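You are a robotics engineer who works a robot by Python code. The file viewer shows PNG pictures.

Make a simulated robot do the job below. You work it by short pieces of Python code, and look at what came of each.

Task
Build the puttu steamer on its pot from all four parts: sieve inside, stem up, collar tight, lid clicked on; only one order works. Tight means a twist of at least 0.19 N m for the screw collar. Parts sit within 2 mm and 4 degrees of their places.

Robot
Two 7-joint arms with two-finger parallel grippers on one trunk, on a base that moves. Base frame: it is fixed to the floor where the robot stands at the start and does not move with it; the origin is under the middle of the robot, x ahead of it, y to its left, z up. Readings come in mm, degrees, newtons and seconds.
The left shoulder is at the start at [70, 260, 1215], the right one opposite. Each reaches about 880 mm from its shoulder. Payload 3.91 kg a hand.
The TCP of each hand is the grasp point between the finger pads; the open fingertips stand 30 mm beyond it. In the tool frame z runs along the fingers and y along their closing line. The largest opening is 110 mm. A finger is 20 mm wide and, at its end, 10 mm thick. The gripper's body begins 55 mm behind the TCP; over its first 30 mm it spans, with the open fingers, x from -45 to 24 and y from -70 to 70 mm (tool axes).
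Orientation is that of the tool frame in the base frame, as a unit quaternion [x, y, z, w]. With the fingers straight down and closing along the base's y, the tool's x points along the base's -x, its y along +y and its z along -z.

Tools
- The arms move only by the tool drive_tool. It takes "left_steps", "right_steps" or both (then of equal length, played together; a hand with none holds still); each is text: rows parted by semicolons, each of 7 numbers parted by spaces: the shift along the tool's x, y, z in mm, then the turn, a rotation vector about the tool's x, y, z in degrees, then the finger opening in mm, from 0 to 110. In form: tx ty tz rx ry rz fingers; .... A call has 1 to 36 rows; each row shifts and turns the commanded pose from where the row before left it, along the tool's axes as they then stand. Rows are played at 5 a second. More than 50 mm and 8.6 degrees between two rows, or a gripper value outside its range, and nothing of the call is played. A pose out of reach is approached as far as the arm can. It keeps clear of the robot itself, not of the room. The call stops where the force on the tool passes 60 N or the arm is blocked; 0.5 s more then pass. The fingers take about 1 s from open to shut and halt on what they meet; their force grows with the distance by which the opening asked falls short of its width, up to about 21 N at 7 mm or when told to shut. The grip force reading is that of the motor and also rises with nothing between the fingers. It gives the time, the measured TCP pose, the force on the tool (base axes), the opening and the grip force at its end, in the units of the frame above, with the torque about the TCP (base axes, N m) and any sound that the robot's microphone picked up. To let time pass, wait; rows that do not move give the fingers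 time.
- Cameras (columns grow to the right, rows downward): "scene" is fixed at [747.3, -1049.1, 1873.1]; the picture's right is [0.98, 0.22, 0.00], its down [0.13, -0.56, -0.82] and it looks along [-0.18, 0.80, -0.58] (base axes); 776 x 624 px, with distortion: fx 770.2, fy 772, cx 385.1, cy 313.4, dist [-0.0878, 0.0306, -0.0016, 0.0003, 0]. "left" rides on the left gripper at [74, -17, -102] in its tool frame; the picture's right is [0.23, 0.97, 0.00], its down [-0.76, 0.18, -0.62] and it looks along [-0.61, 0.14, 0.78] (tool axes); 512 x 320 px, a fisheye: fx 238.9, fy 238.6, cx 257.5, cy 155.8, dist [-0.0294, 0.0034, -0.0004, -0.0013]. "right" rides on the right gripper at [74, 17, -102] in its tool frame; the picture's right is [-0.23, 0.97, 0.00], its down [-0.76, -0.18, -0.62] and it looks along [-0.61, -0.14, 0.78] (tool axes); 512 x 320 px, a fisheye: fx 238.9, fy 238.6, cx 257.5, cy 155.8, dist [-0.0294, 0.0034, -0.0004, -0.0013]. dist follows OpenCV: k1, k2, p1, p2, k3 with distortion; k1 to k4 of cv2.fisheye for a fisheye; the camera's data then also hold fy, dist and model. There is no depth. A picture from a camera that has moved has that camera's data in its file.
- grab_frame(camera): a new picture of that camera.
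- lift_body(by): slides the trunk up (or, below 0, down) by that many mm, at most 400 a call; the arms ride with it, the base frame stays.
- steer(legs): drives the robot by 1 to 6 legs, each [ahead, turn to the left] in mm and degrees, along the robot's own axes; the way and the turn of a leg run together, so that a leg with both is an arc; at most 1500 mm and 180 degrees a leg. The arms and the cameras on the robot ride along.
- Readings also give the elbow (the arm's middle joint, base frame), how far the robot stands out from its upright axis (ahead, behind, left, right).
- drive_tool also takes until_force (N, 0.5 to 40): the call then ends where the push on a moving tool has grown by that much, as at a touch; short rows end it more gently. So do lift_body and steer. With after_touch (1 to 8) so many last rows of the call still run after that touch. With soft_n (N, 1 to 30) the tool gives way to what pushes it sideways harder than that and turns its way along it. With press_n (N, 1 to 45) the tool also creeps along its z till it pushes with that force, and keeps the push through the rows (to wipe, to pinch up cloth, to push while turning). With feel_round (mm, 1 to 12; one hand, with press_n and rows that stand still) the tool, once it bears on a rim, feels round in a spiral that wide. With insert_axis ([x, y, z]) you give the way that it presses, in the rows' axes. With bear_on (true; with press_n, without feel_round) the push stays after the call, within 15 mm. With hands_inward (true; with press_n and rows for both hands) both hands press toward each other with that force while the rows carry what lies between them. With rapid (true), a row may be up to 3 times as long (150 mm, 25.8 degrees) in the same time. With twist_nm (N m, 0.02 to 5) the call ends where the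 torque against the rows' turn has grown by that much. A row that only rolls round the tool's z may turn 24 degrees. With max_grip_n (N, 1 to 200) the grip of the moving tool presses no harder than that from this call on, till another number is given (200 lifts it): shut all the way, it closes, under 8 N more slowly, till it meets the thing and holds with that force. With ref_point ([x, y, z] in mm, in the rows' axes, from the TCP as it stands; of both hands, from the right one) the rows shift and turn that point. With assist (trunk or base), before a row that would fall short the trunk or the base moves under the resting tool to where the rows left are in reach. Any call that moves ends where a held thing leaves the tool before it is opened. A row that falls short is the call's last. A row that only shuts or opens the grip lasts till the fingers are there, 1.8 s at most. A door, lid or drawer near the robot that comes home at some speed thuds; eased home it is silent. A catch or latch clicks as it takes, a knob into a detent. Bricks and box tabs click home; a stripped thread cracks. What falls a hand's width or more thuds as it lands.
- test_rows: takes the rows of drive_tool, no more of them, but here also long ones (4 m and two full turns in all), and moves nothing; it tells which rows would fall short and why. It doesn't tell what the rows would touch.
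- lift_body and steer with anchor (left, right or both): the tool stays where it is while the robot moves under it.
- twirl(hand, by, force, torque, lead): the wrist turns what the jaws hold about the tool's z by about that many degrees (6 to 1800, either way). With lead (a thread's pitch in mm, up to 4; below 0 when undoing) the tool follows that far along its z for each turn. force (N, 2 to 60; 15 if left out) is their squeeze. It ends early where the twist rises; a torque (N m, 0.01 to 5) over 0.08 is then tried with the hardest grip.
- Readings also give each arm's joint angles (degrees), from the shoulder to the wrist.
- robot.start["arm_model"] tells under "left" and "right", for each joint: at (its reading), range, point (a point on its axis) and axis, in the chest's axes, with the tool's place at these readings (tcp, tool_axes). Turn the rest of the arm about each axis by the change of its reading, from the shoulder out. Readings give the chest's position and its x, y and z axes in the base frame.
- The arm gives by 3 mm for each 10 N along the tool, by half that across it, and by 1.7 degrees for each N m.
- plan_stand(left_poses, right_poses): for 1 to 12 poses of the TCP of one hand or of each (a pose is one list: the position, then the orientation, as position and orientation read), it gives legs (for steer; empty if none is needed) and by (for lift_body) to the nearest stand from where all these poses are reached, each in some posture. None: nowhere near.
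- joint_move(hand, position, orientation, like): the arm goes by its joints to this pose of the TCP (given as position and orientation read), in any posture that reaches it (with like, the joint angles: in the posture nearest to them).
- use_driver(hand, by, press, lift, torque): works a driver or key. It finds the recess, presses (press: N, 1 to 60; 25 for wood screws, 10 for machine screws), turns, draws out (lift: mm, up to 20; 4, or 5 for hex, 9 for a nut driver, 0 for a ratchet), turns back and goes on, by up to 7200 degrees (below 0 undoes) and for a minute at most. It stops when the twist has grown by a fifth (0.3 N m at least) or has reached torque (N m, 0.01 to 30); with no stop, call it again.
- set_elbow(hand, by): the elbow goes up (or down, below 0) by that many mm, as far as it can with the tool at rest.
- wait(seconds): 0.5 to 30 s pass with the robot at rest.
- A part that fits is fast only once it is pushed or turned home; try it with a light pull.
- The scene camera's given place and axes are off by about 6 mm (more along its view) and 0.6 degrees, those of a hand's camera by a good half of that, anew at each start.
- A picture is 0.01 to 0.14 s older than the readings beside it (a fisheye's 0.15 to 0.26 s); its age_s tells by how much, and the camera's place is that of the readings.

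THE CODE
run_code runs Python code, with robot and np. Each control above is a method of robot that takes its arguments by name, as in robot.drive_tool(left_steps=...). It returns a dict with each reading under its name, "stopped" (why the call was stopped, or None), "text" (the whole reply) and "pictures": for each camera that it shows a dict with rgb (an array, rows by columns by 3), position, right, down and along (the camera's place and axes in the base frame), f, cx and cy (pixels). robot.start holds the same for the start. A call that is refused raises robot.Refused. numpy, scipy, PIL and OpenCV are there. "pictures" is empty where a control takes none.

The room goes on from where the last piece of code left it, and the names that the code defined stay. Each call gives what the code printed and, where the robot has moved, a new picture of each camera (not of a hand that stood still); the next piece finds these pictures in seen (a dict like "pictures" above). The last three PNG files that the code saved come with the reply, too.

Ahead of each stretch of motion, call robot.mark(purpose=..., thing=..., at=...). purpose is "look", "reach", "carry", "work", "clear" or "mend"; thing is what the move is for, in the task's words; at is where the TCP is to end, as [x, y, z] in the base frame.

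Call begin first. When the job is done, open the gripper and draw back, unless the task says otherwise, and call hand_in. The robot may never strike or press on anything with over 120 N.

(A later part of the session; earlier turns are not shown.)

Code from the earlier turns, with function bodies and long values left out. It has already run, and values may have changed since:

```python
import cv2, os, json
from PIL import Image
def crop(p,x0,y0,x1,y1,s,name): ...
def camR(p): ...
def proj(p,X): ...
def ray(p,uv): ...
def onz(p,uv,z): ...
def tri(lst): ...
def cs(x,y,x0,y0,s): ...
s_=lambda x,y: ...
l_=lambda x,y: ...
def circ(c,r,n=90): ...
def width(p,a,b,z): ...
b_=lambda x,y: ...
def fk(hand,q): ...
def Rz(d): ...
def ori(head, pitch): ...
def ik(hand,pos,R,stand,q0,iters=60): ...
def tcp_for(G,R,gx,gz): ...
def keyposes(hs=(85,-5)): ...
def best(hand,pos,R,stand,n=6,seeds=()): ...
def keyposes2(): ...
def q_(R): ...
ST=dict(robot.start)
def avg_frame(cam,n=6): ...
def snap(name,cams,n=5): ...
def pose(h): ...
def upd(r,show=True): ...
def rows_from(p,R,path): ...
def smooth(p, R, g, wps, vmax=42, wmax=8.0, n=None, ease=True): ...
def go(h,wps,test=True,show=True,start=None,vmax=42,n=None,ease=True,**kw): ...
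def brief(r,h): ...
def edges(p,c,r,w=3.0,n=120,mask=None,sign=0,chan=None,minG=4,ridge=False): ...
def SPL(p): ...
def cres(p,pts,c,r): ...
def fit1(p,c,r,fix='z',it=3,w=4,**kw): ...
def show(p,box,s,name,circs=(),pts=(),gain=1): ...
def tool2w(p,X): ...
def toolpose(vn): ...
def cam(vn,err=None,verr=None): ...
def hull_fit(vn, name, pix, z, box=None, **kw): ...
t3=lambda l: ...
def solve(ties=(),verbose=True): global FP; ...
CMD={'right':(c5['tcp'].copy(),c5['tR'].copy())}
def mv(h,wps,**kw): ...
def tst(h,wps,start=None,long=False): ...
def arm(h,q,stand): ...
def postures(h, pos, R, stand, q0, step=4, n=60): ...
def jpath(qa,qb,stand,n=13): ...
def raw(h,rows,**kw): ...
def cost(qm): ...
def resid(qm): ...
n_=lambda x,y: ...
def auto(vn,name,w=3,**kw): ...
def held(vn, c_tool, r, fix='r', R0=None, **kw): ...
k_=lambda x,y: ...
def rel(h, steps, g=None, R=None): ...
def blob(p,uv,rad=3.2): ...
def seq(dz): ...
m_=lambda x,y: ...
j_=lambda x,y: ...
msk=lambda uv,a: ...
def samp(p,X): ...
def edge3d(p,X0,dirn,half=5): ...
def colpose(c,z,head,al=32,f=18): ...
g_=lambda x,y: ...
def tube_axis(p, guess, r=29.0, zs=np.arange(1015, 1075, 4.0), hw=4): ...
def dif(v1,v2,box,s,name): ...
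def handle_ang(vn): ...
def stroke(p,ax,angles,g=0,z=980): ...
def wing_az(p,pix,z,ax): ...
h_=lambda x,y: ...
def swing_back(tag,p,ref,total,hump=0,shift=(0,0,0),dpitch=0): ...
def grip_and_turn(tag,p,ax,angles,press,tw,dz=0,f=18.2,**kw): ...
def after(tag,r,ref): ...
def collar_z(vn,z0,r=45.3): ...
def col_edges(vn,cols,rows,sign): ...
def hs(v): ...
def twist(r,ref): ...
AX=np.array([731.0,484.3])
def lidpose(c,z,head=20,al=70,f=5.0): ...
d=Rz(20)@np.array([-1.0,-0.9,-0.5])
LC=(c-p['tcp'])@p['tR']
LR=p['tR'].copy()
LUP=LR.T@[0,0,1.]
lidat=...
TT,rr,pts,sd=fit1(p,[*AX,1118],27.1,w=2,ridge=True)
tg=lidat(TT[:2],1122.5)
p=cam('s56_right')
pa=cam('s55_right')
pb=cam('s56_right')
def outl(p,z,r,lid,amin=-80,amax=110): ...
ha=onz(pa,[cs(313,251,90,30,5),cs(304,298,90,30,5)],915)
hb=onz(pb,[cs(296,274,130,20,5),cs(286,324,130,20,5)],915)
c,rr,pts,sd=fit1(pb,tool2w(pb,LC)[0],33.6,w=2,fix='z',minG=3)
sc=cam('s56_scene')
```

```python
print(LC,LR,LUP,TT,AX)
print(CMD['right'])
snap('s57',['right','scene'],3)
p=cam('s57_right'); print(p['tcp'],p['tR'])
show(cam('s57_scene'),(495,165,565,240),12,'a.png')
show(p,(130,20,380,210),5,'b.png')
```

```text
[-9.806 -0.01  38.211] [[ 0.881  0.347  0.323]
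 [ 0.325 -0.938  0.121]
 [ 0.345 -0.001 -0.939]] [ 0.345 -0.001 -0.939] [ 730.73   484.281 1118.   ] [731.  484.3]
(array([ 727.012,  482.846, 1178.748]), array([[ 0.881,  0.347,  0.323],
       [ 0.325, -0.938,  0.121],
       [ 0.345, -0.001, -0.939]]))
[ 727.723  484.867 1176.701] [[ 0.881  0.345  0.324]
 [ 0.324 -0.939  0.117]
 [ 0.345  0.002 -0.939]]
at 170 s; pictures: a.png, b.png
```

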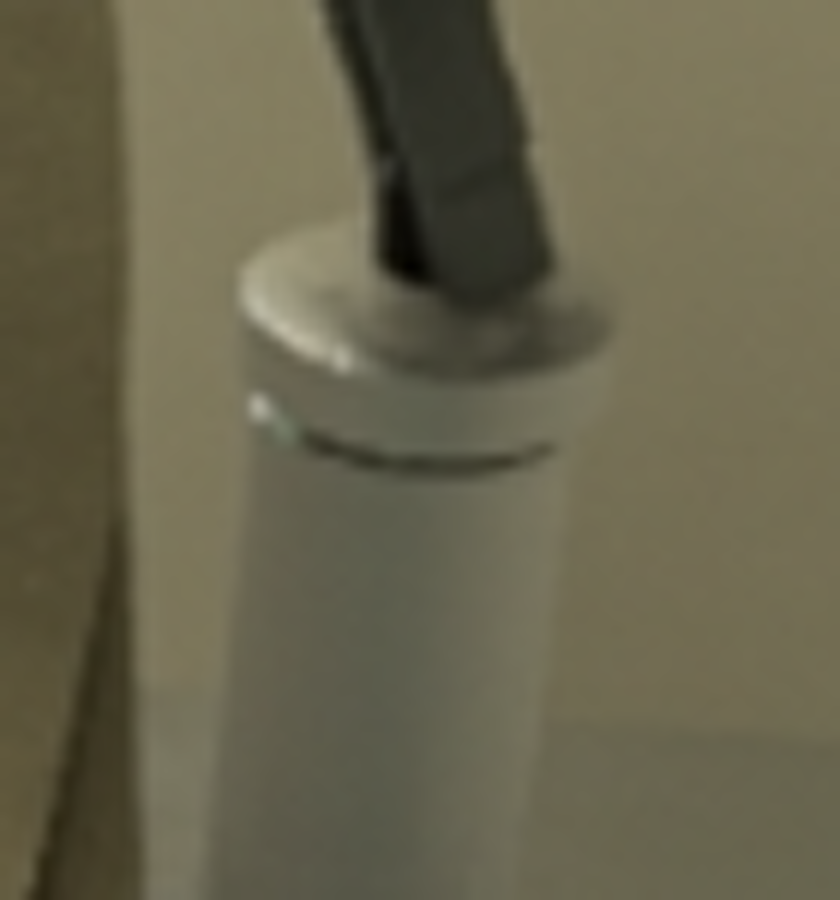

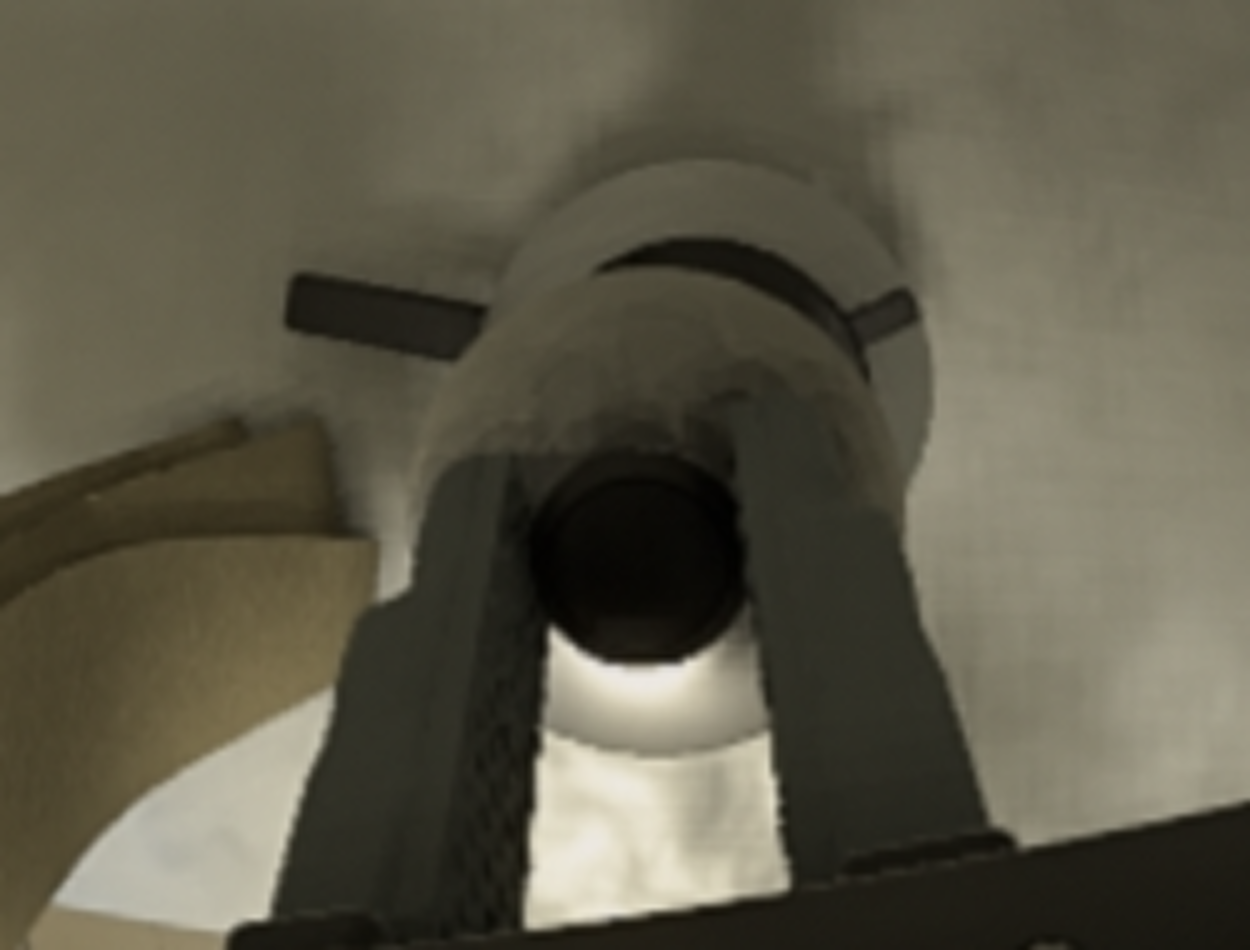

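```python
robot.mark(purpose='carry',thing='lid',at=[727,483,1165])
p=cam('s57_right')
r=raw('right',rel('right',[(-0.8,-1.8,-0.5,0),(0,0,-1,0),(0,0,-1.5,0),(0,0,-1.5,0),(0,0,-1.5,0),(0,0,-1.5,0)],R=p['tR']),until_force=4)
print(r['text'])
snap('s58',['right','scene'],4)
p=cam('s58_right'); print(p['tcp'],tool2w(p,LC))
show(cam('s58_scene'),(495,165,565,240),12,'a.png')
show(p,(130,20,380,210),5,'b.png')
```

```text
t 171.9 stopped: None | pos [ 724.8  481.7 1169.7] head 20.2 pitch 69.8 ytilt 0.21
  F [0.1, -0.4, 0.2] M [0.02, -0.02, 0.02] w 24.5 gf 21.4 q [109.5, 7.7, -109.4, 92.7, -69.3, -1.5, -8.6] elbow [633.2, 224.6, 1479.7]
  > right joints allow a turn about the tool's z of: [180.0, -180.0]
time: 171.9
left_position: [453.1, 590.3, 1271.1]
left_orientation: [0.142, 0.99, -0.001, -0.001]
left_contact_force: [-0.5, -0.7, -0.6]
left_moment: [0.01, 0.01, 0.01]
left_grip_width: 110.0
left_grip_force: 0.1
left_joint angles: [132.9, 19.4, -104.1, 132.3, -62.3, 30.4, 172.4]
left_elbow: [363.0, 812.1, 1604.8]
right_position: [724.8, 481.7, 1169.7]
right_orientation: [0.969, 0.173, 0.173, -0.029]
right_contact_force: [0.1, -0.4, 0.2]
right_moment: [0.02, -0.02, 0.02]
right_grip_width: 24.5
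right_grip_force: 21.4
right_joint angles: [109.5, 7.7, -109.4, 92.7, -69.3, -1.5, -8.6]
right_elbow: [633.2, 224.6, 1479.7]
right joints allow a turn about the tool's z of: [180.0, -180.0]
trunk travel left (down, up): [-871.0, 69.0]
robot x, y, heading: [139.6, 372.2, 16.6]
stands out: [650.0, 284.0, 431.0, 348.0]
chest position: [139.0, 369.4, 1360.7]
chest axes: [[0.9582, 0.2861, -0.0003], [-0.2861, 0.9582, 0.0], [0.0003, 0.0001, 1.0]]
[ 726.095  482.011 1169.63 ] [[ 729.897  483.352 1130.387]]
at 172 s; pictures: scene, right, a.png, b.png
```

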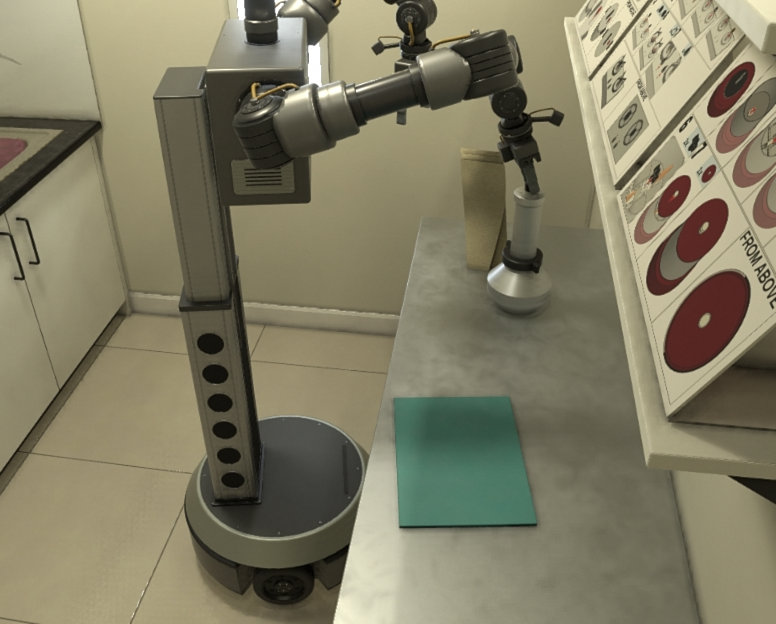

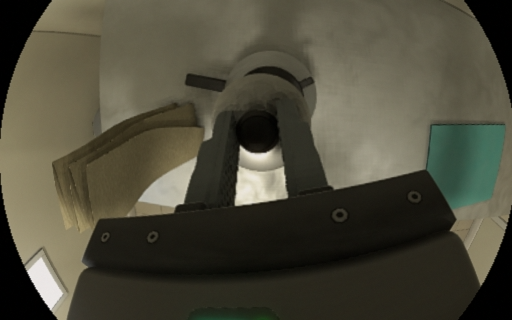

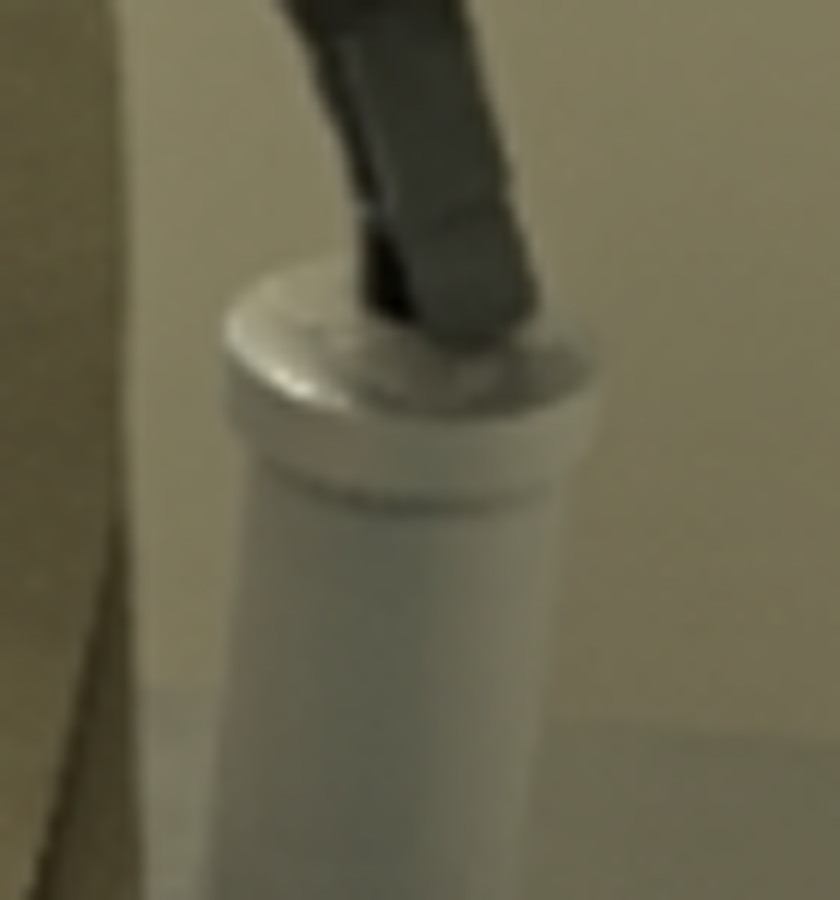

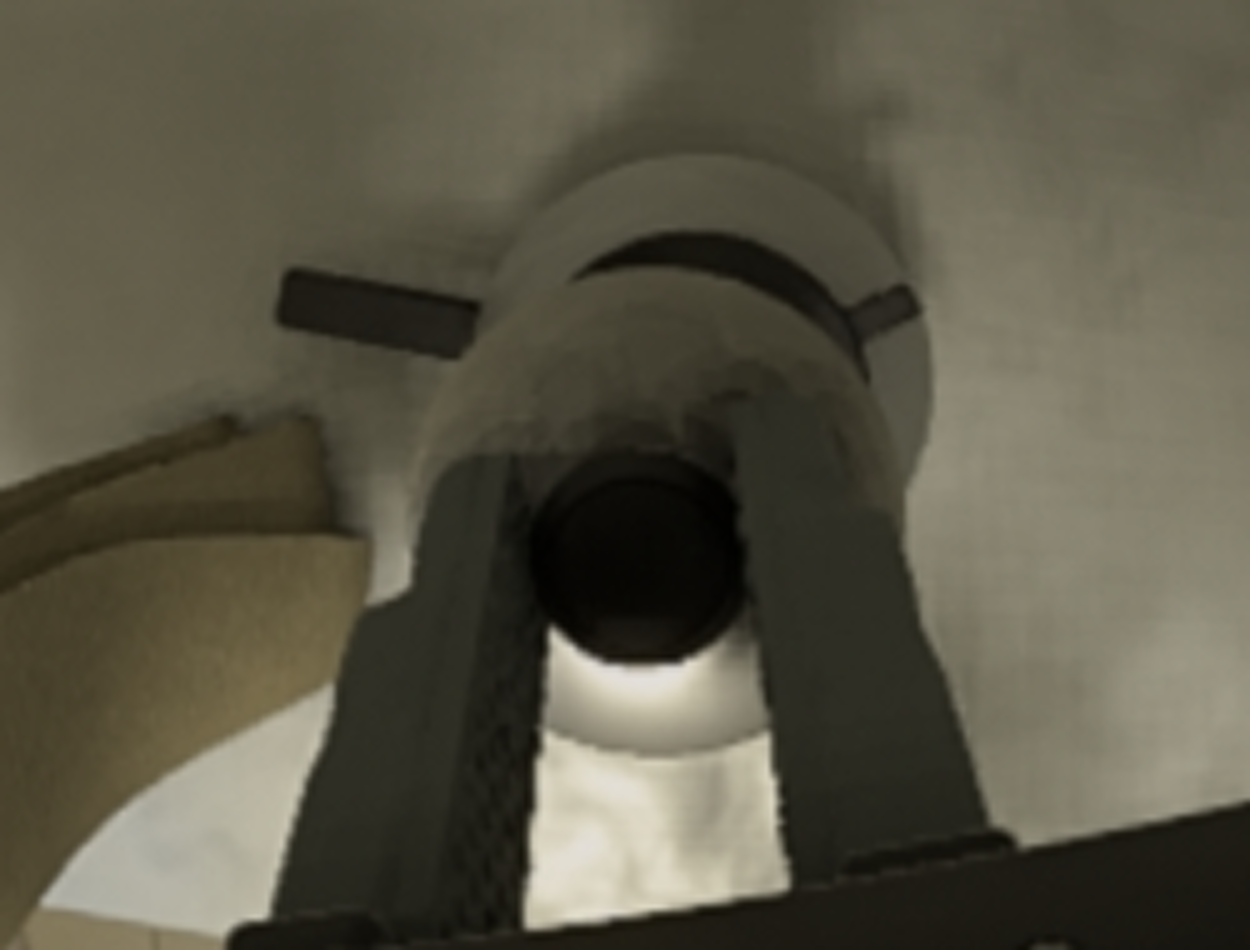

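```python
p=cam('s58_right')
r=raw('right',rel('right',[(0.6,0.6,-1,0)]+[(0,0,-1.2,0)]*10,R=p['tR']),until_force=4)
snap('s59',['right','scene'],4)
p=cam('s59_right'); print(p['tcp'],tool2w(p,LC))
show(cam('s59_scene'),(495,165,565,240),12,'a.png')
show(p,(130,20,380,210),5,'b.png')
```

```text
t 174.3 stopped: stopped in row 10 (right hand): the force on the tool changed by as much as was asked; the commanded pose now lies on the row's line, as far along as the tool got | pos [ 726.7  483.9 1162.6] head 20.1 pitch 69.8 ytilt 0.19
  F [0.7, -0.9, 0.5] M [-0.1, -0.02, 0.01] w 24.5 gf 21.1 q [108.7, 7.1, -109.7, 92.0, -69.2, -2.1, -8.7] elbow [630.3, 228.0, 1474.3]
  > right joints allow a turn about the tool's z of: [180.0, -180.0]
  > stopped in row 10 (right hand): the force on the tool changed by as much as was asked; the commanded pose now lies on the row's line, as far along as the tool got
[ 726.68   484.604 1162.566] [[ 730.504  485.872 1123.323]]
at 174 s; pictures: scene, right, a.png, b.png
```

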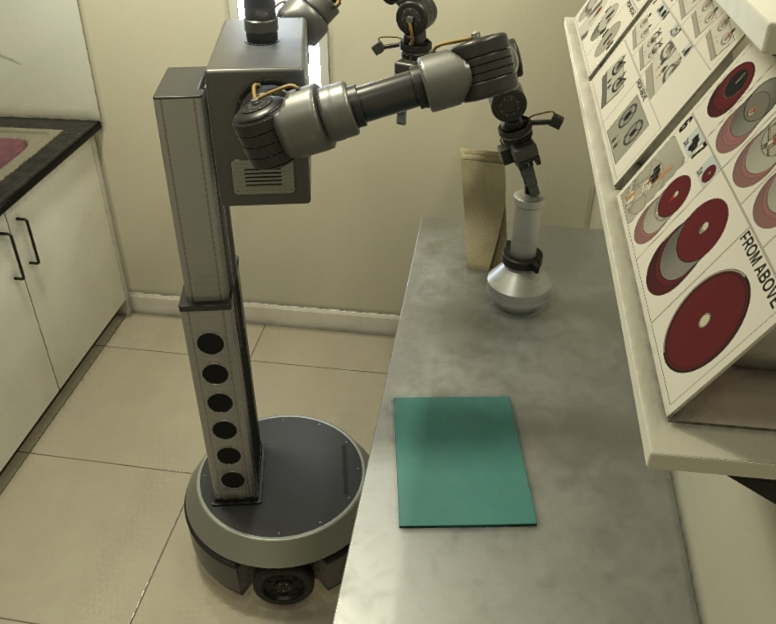

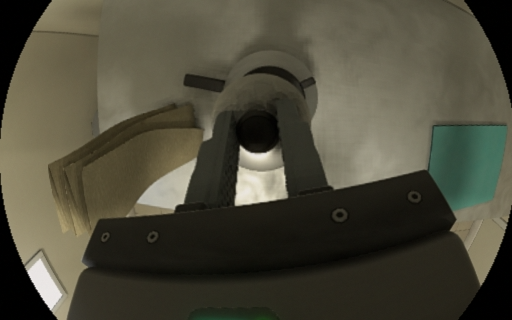

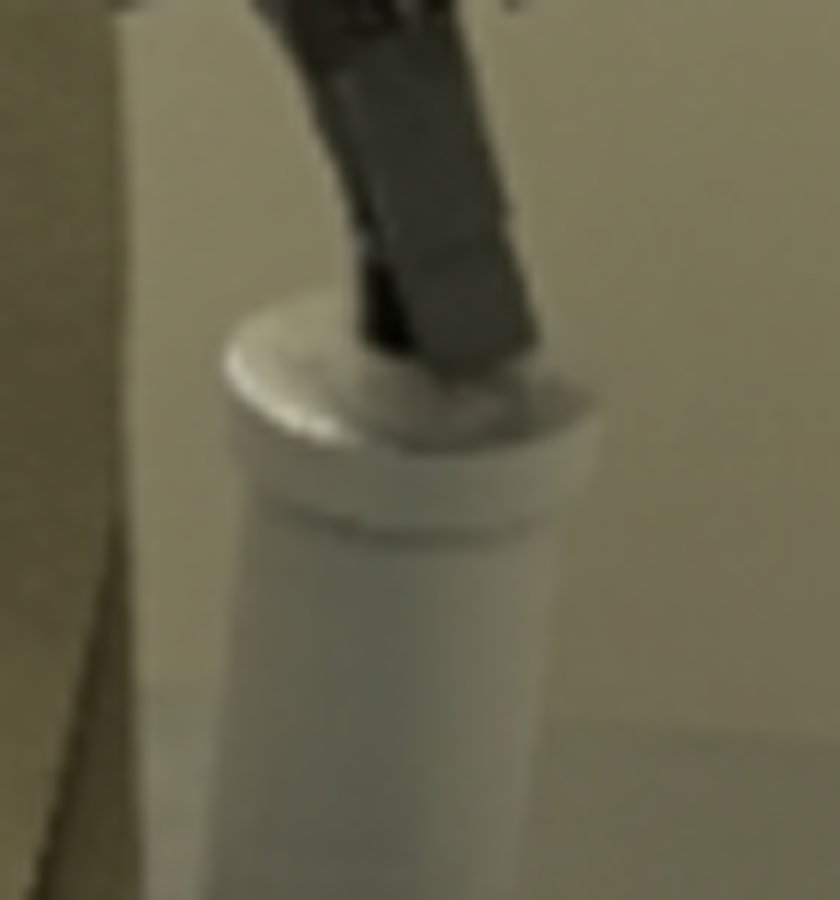

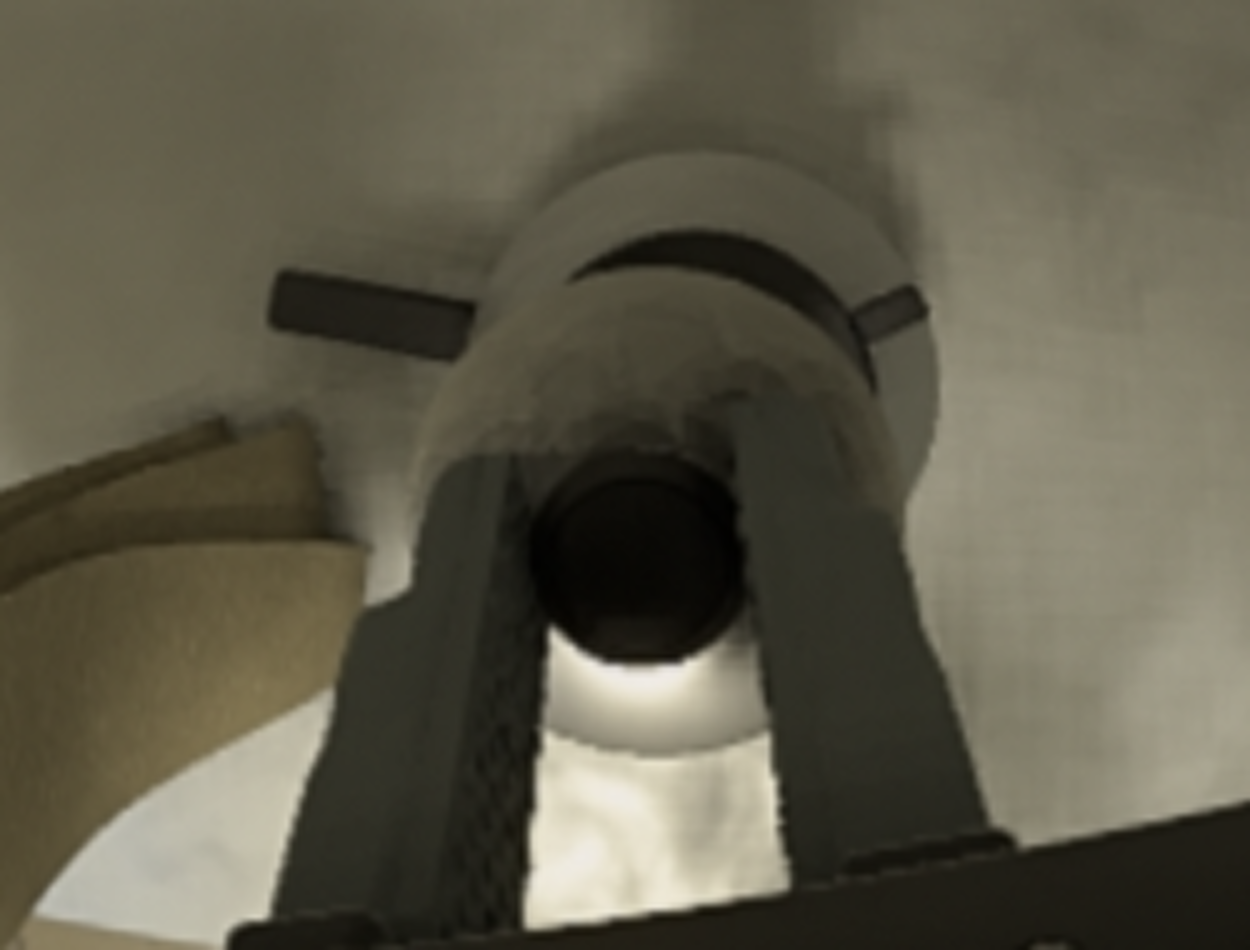

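```python
robot.mark(purpose='work',thing='lid',at=[726.7,483.3,1159])
p=cam('s59_right')
ax=(p['tR'].T@np.array([0,0,-1.])).round(4).tolist(); print(ax)
r=raw('right',rel('right',[(0,-1.0,0,0)]+[(0,0,0,0)]*9,R=p['tR']),press_n=20,insert_axis=ax)
print(r['text'])
snap('s60',['right','scene'],4)
p=cam('s60_right'); print(p['tcp'],tool2w(p,LC))
show(cam('s60_scene'),(495,165,565,240),12,'a.png')
show(p,(130,20,380,210),5,'b.png')
```

```text
[-0.3461, -0.0035, 0.9382]
t 176.5 stopped: None | pos [ 726.1  482.6 1160.7] head 20.0 pitch 69.0 ytilt -0.04
  F [2.3, -2.0, 19.0] M [-0.03, -0.12, 0.01] w 24.5 gf 20.8 q [108.3, 7.4, -109.8, 92.4, -68.9, -3.2, -8.4] elbow [632.7, 223.4, 1471.6]
  > right joints allow a turn about the tool's z of: [180.0, -180.0]
  > heard: snap
time: 176.5
left_position: [453.2, 589.4, 1272.0]
left_orientation: [0.142, 0.99, 0.0, 0.0]
left_contact_force: [-0.3, -0.8, -0.2]
left_mean force: [-0.2, -0.07, 0.06]
left_moment: [-0.03, -0.01, 0.01]
left_grip_width: 110.0
left_grip_force: 0.1
left_joint angles: [132.9, 19.4, -104.1, 132.3, -62.3, 30.3, 172.4]
left_elbow: [366.6, 810.7, 1608.8]
right_position: [726.1, 482.6, 1160.7]
right_orientation: [0.968, 0.171, 0.179, -0.032]
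right_contact_force: [2.3, -2.0, 19.0]
right_mean force: [2.99, -2.21, 17.53]
right_moment: [-0.03, -0.12, 0.01]
right_grip_width: 24.5
right_grip_force: 20.8
right_joint angles: [108.3, 7.4, -109.8, 92.4, -68.9, -3.2, -8.4]
right_elbow: [632.7, 223.4, 1471.6]
right joints allow a turn about the tool's z of: [180.0, -180.0]
trunk travel left (down, up): [-872.0, 68.0]
robot x, y, heading: [139.5, 372.2, 16.6]
stands out: [648.0, 284.0, 431.0, 347.0]
chest position: [137.4, 369.7, 1361.8]
chest axes: [[0.9582, 0.2861, 0.0016], [-0.2861, 0.9582, 0.0002], [-0.0014, -0.0007, 1.0]]
heard: snap
[ 725.919  483.528 1161.588] [[ 730.155  485.085 1122.397]]
at 177 s; pictures: scene, a.png, b.png
```

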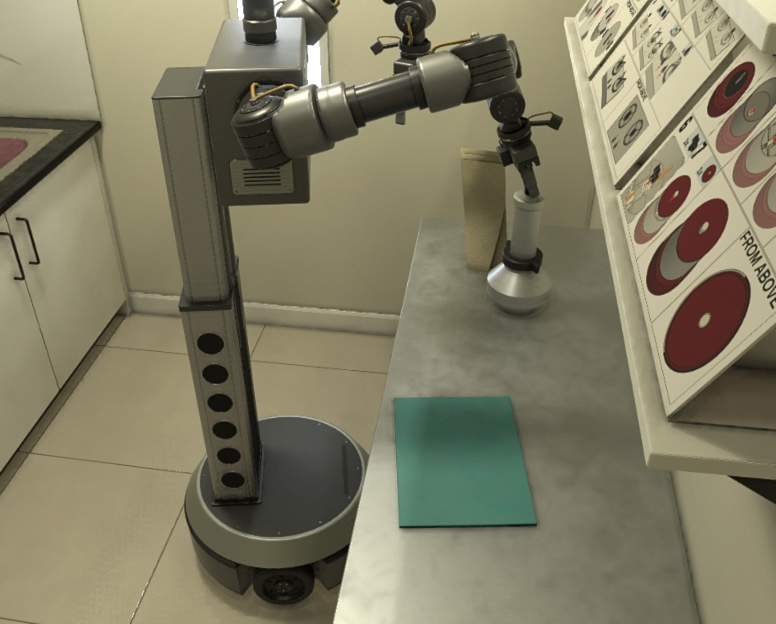

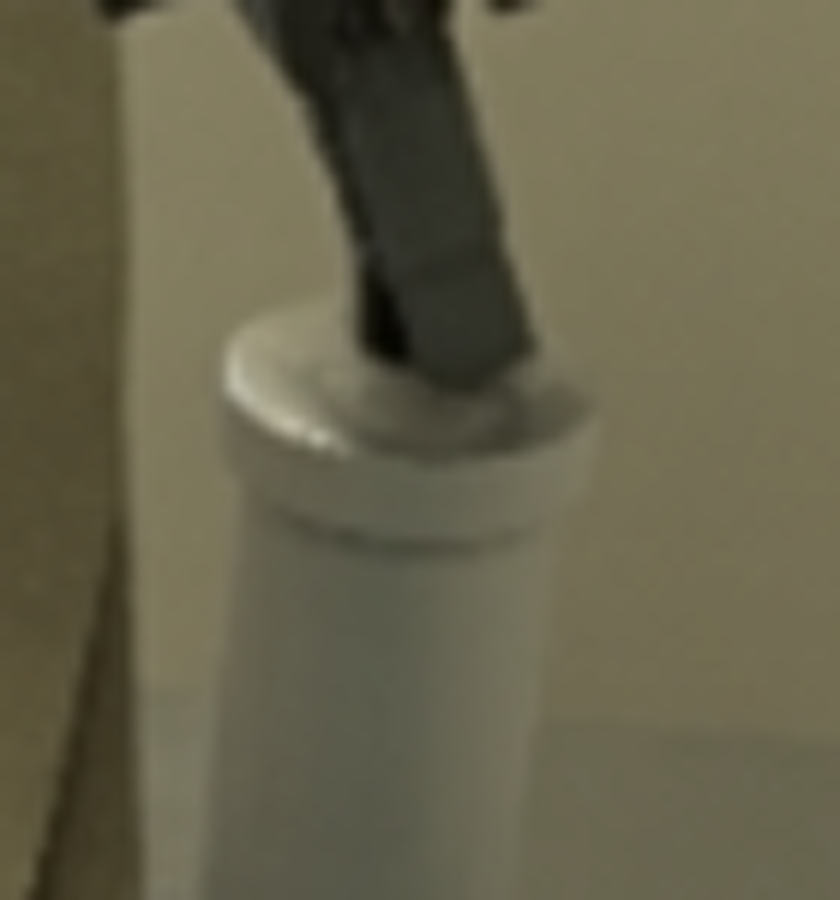

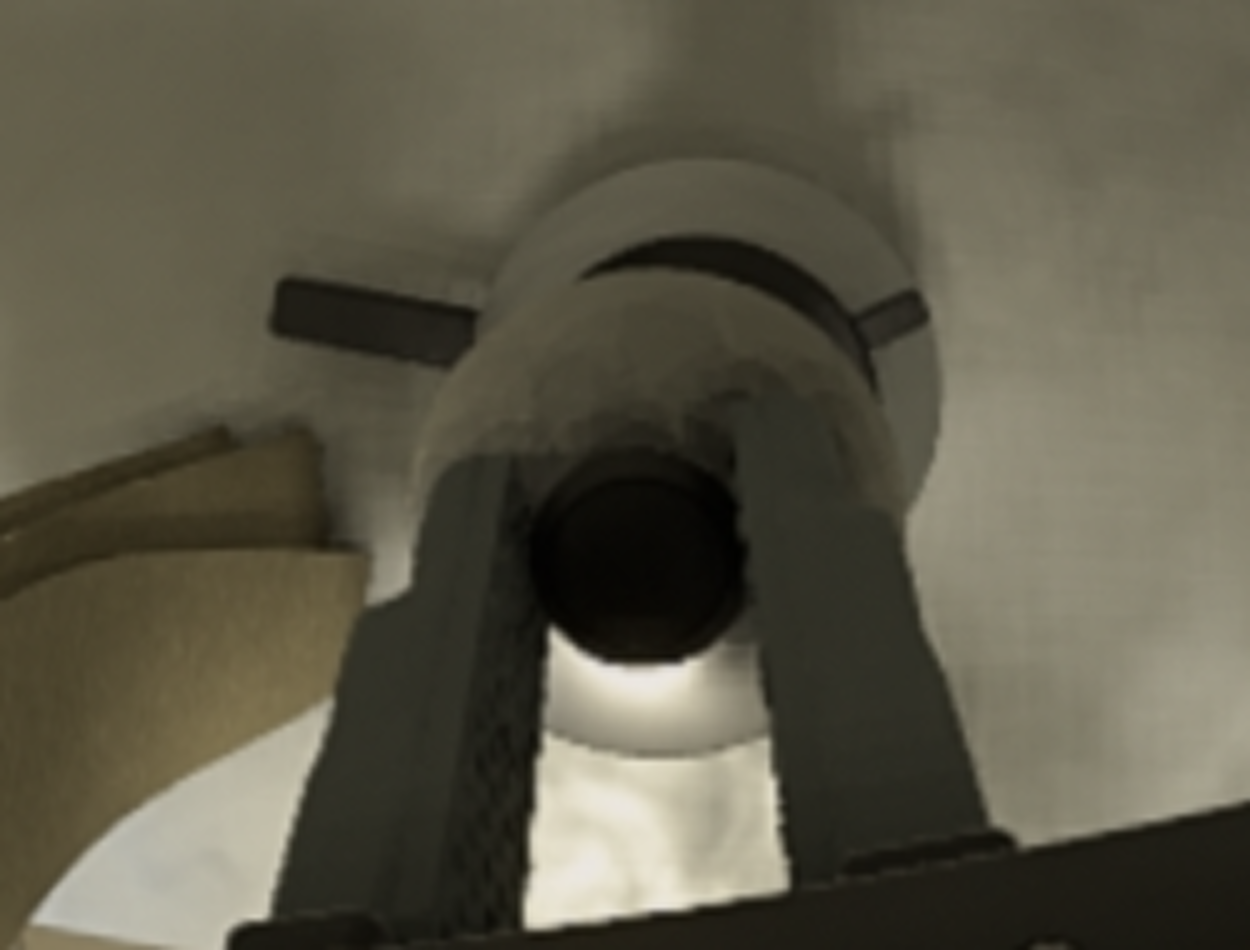

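```python
r=robot.wait(seconds=0.6)
print({k:r[k] for k in r if k.startswith('right') })
```

```text
{'right_position': [726.2, 482.6, 1160.6], 'right_orientation': [0.968, 0.171, 0.178, -0.031], 'right_contact_force': [2.9, -1.1, 17.5], 'right_mean force': [2.66, -1.97, 18.63], 'right_moment': [0.03, -0.13, -0.01], 'right_grip_width': 24.5, 'right_grip_force': 20.8, 'right_joint angles': [108.3, 7.4, -109.7, 92.4, -68.9, -3.2, -8.5], 'right_elbow': [632.7, 223.4, 1471.6]}
at 177 s; pictures: scene
```

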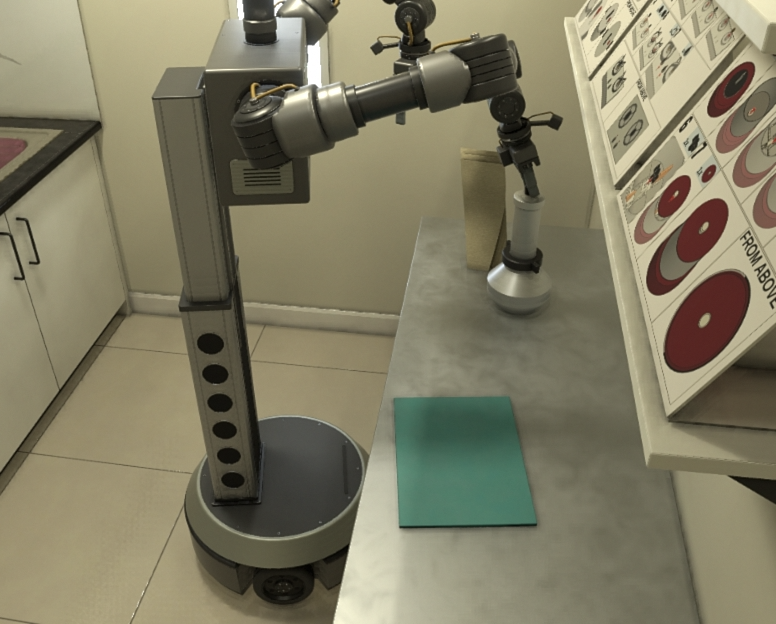

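```python
robot.mark(purpose='work',thing='lid',at=[726.5,483,1162.5])
p=cam('s60_right')
r=raw('right',rel('right',[(0,0,1.5,0)]*3+[(0,0,0,0)]*3,R=LR))
print(r['right_mean force'],r['right_position'])
fz=r['right_mean force'][2]
```

```text
t 178.4 stopped: None | pos [ 725.2  482.3 1161.1] head 20.2 pitch 69.2 ytilt -0.04
  F [2.1, 0.4, 10.4] M [0.06, -0.13, -0.02] w 24.5 gf 21.2 q [108.4, 7.7, -109.5, 93.2, -69.0, -3.4, -8.1] elbow [634.5, 224.0, 1469.0]
  > right joints allow a turn about the tool's z of: [180.0, -180.0]
[3.51, 0.41, 10.58] [725.2, 482.3, 1161.1]
at 178 s; pictures: scene
```

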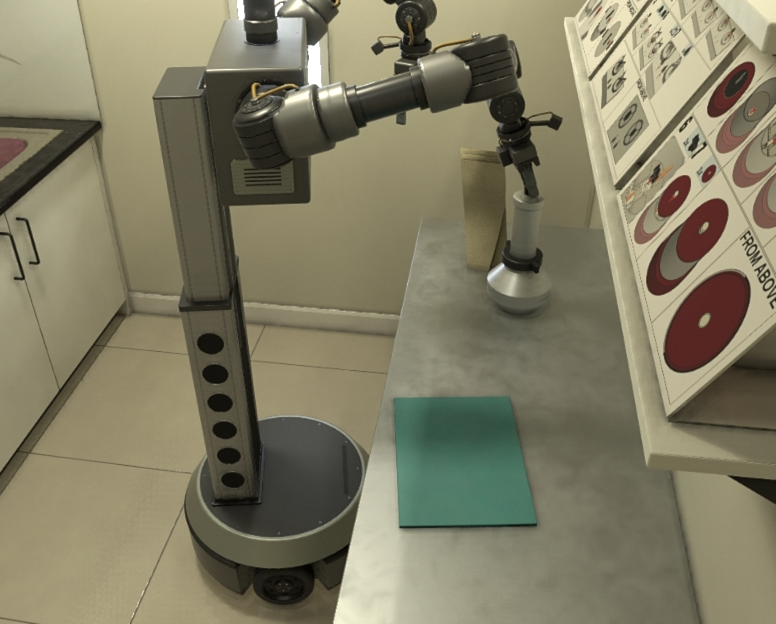

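```python
r=raw('right',rel('right',[(0.7,0.2,1.5,0),(0.7,0.2,1.5,0),(0.3,0.1,1.5,0),(0,0,1.3,0)]+[(0,0,0,0)]*3,R=LR))
print(r['right_mean force'],r['right_position'])
```

```text
t 179.9 stopped: None | pos [ 726.4  484.2 1160.7] head 20.1 pitch 69.6 ytilt -0.01
  F [-0.8, 0.3, -3.0] M [0.0, 0.01, -0.01] w 24.5 gf 21.0 q [108.4, 7.5, -109.5, 92.2, -69.1, -2.5, -8.8] elbow [633.0, 225.3, 1471.7]
  > right joints allow a turn about the tool's z of: [180.0, -180.0]
[-0.25, -0.27, -1.52] [726.4, 484.2, 1160.7]
at 180 s; pictures: scene
```

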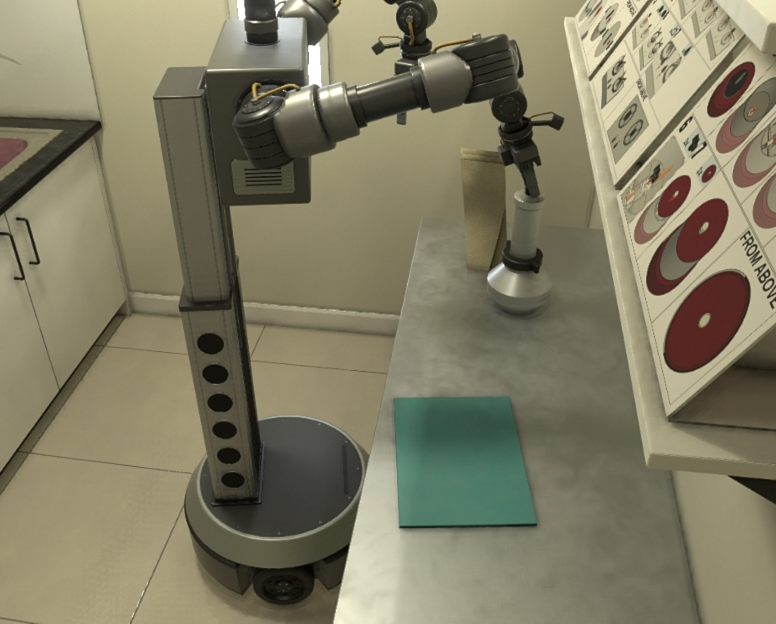

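```python
r=raw('right',rel('right',[(0,0,1.1,0)]+[(0,0,0,0)]*4,R=LR))
print(r['right_mean force'],r['right_position'])
snap('s61',['right','scene'],4)
p=cam('s61_right'); print(p['tcp'],tool2w(p,LC))
show(cam('s61_scene'),(495,165,565,240),12,'a.png')
```

```text
t 181.0 stopped: None | pos [ 727.1  483.9 1161.6] head 20.1 pitch 69.9 ytilt 0.06
  F [-0.7, -1.2, -5.5] M [-0.03, 0.04, 0.03] w 24.5 gf 21.0 q [108.4, 7.3, -109.5, 91.8, -69.2, -2.3, -8.9] elbow [631.2, 227.1, 1471.4]
  > right joints allow a turn about the tool's z of: [180.0, -180.0]
[-0.38, -0.88, -5.03] [727.1, 483.9, 1161.6]
[ 727.749  484.211 1162.56 ] [[ 731.489  485.538 1123.311]]
at 181 s; pictures: scene, a.png
```

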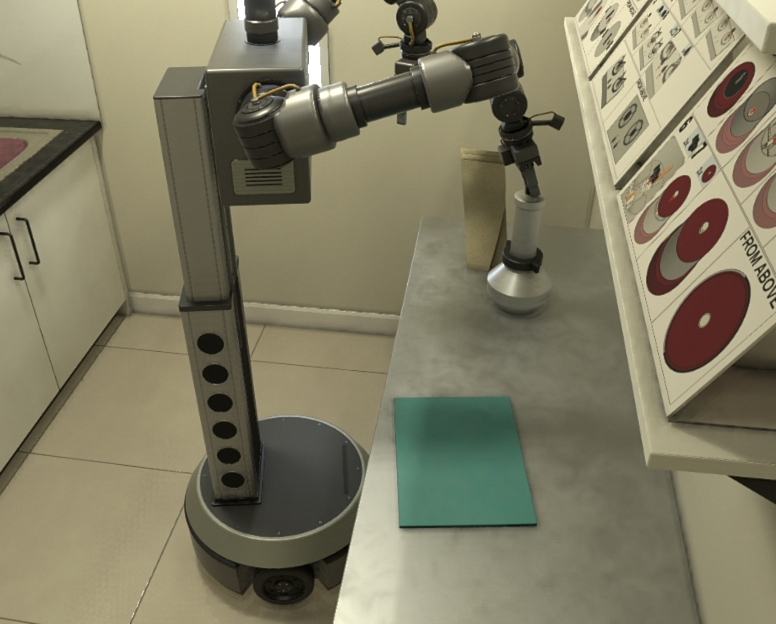

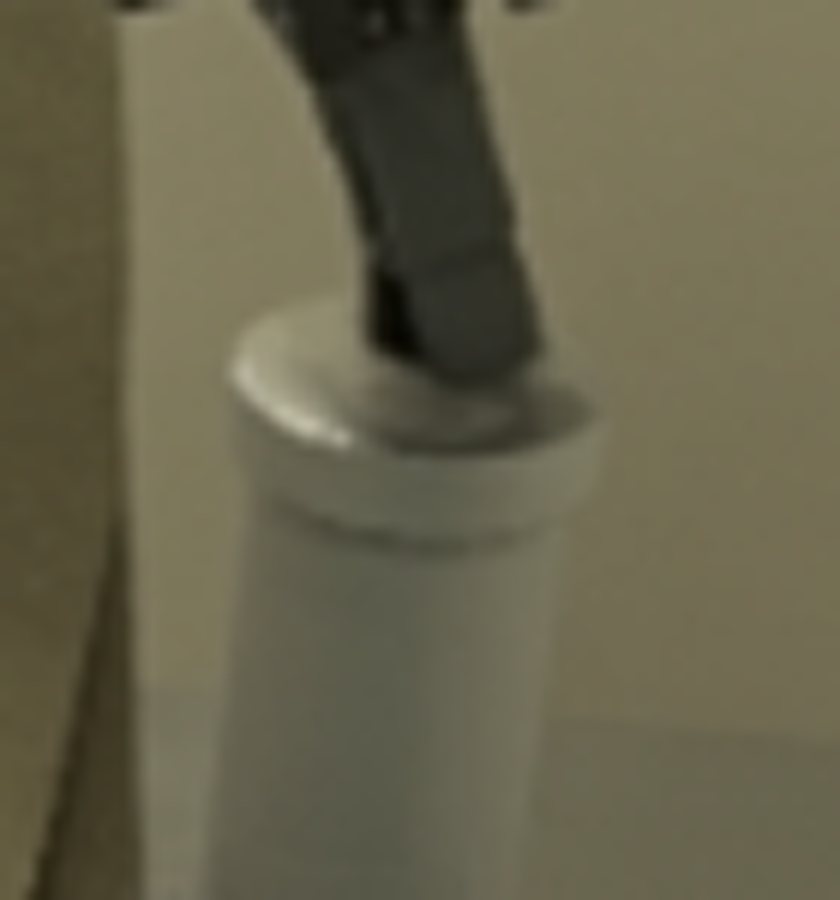

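```python
robot.mark(purpose='clear',thing='lid',at=[655,457,1225])
r=raw('right',rel('right',[(-0.3,0,-1.9,0),(0,0,0,0),(0,0,0,46)],R=LR))
pos,R=pose('right'); CMD['right']=(pos.copy(),LR.copy())
print(pos,r['right_grip_width'])
if r['right_grip_width']>38:
    r=mv('right',[(pos+np.array([-10,-4,30.]),LR,46),(np.array([655,457,1225.]),LR,60)])
snap('s62',['right','scene','left'],5)
show(cam('s62_scene'),(470,165,590,330),6,'a.png',gain=1.2)
show(cam('s62_right'),(130,0,380,190),5,'b.png',gain=1.2)
Image.fromarray(cv2.resize(cam('s62_left')['rgb'].astype(np.uint8),None,fx=2.5,fy=2.5,interpolation=cv2.INTER_CUBIC)).save('c.png')
```

```text
t 182.3 stopped: None | pos [ 726.   485.  1160.3] head 20.1 pitch 69.7 ytilt 0.21
  F [-0.1, -1.0, -0.3] M [0.01, 0.02, 0.02] w 46.5 gf 0.1 q [108.2, 7.2, -109.6, 91.8, -69.1, -2.6, -8.8] elbow [635.4, 225.2, 1472.4]
  > right joints allow a turn about the tool's z of: [180.0, -180.0]
[ 726.   485.  1160.3] 46.5
t 184.0 stopped: None | pos [ 654.6  455.1 1224.9] head 20.0 pitch 69.9 ytilt -0.19
  F [-0.2, -0.1, 0.4] M [0.01, 0.01, -0.04] w 62.4 gf 0.0 q [119.8, 10.1, -107.1, 111.2, -71.0, 3.1, 7.0] elbow [610.5, 199.8, 1540.4]
  > right joints allow a turn about the tool's z of: [160.0, -180.0]
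at 184 s; pictures: scene, right, a.png, b.png, c.png
```

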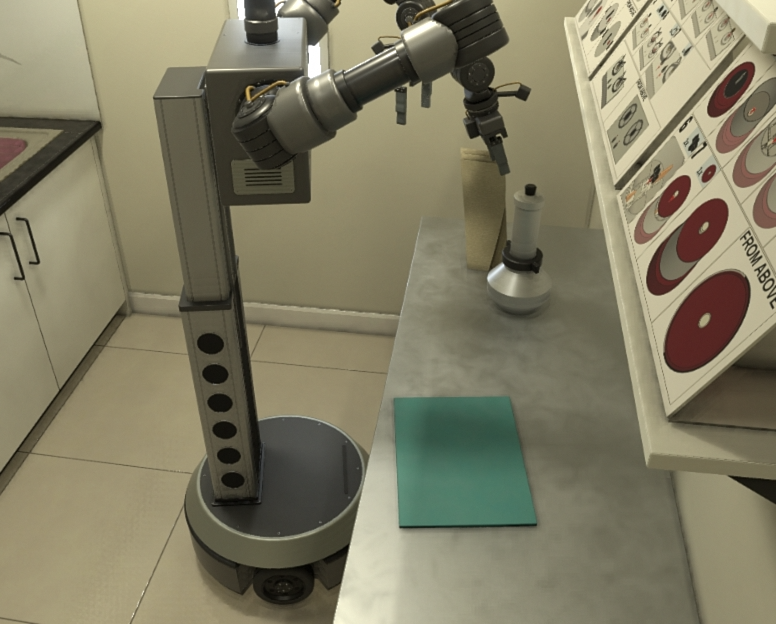

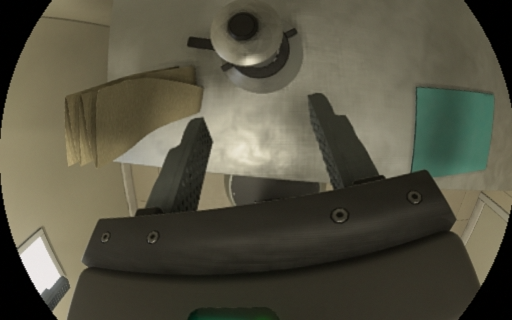

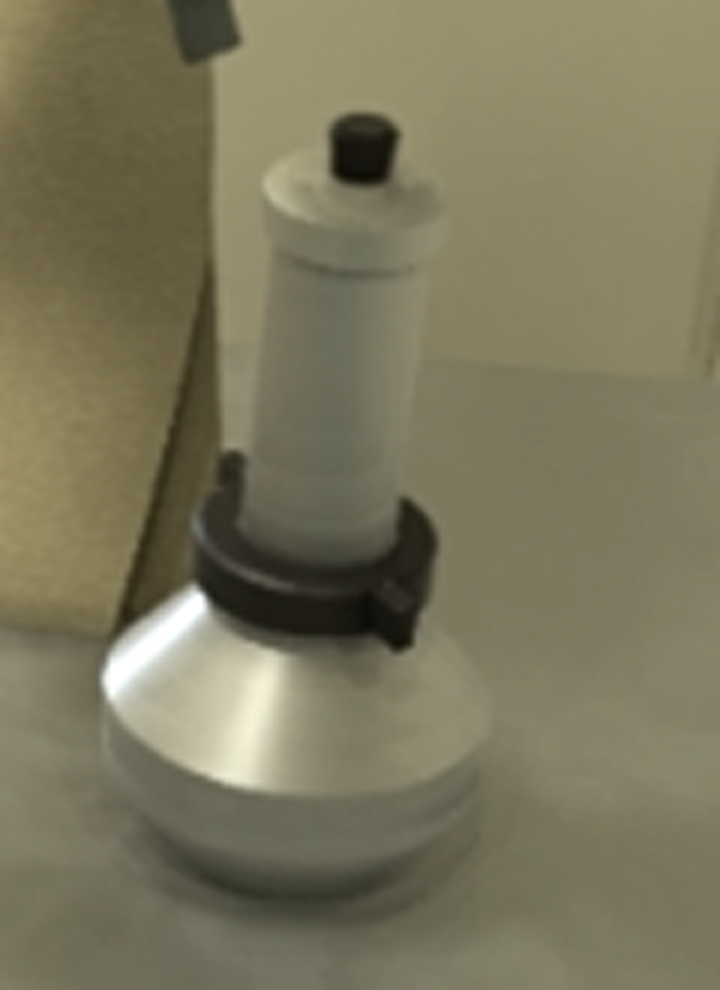

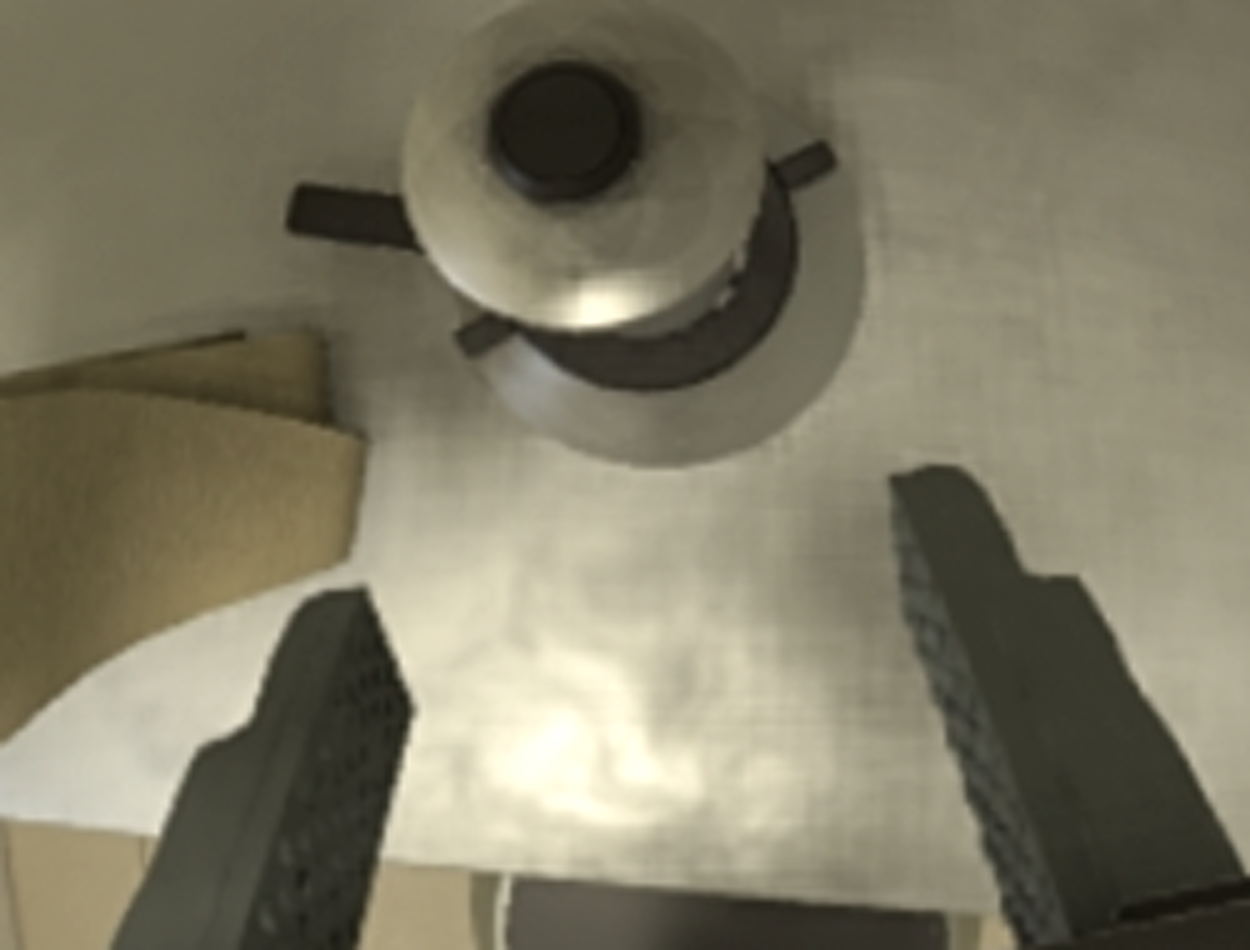

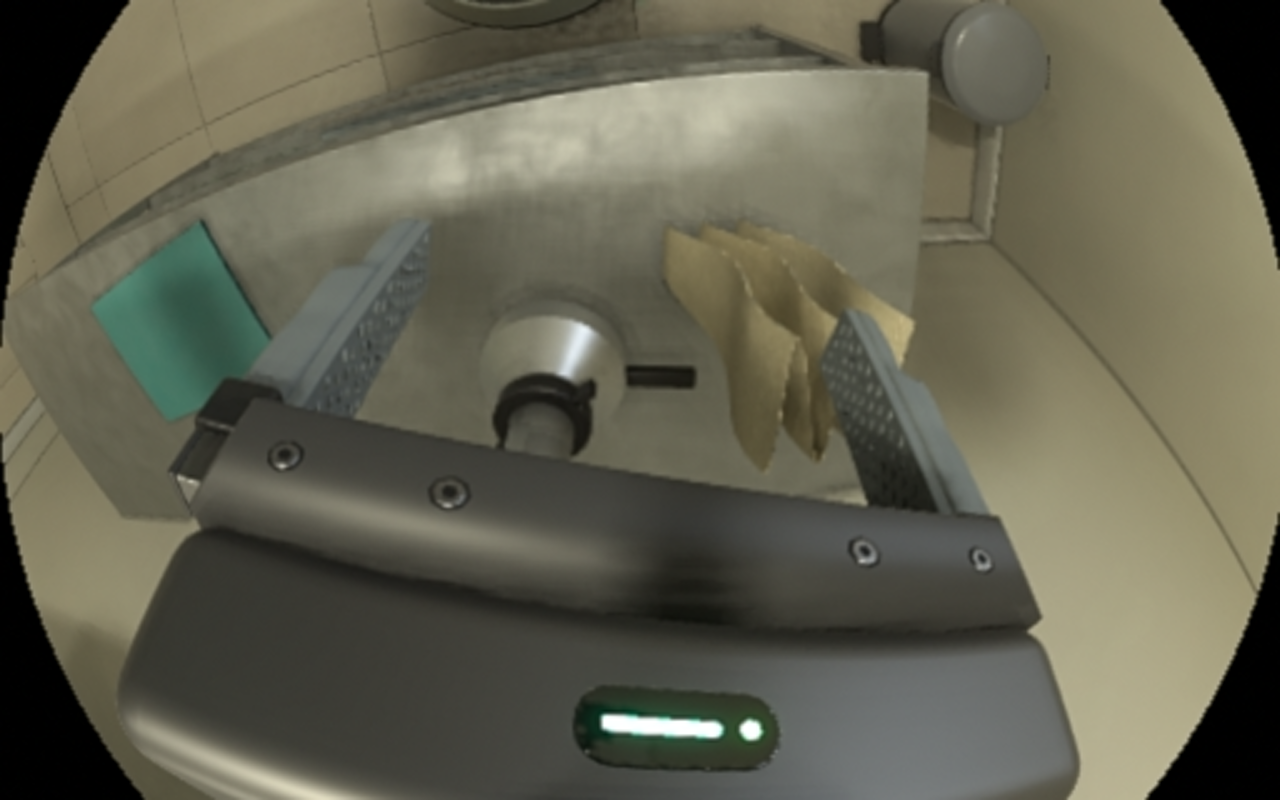

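```python
cs=[(np.array([730.6,484.6,1121.3]),32.5),(np.array([730.6,484.6,1104.3]),32.5)]
show(cam('s62_scene'),(495,165,565,240),12,'a.png',circs=cs,gain=1.2)
show(cam('s62_right'),(195,0,315,100),10,'b.png',circs=cs,gain=1.2)
```

```text
at 184 s; pictures: a.png, b.png
```

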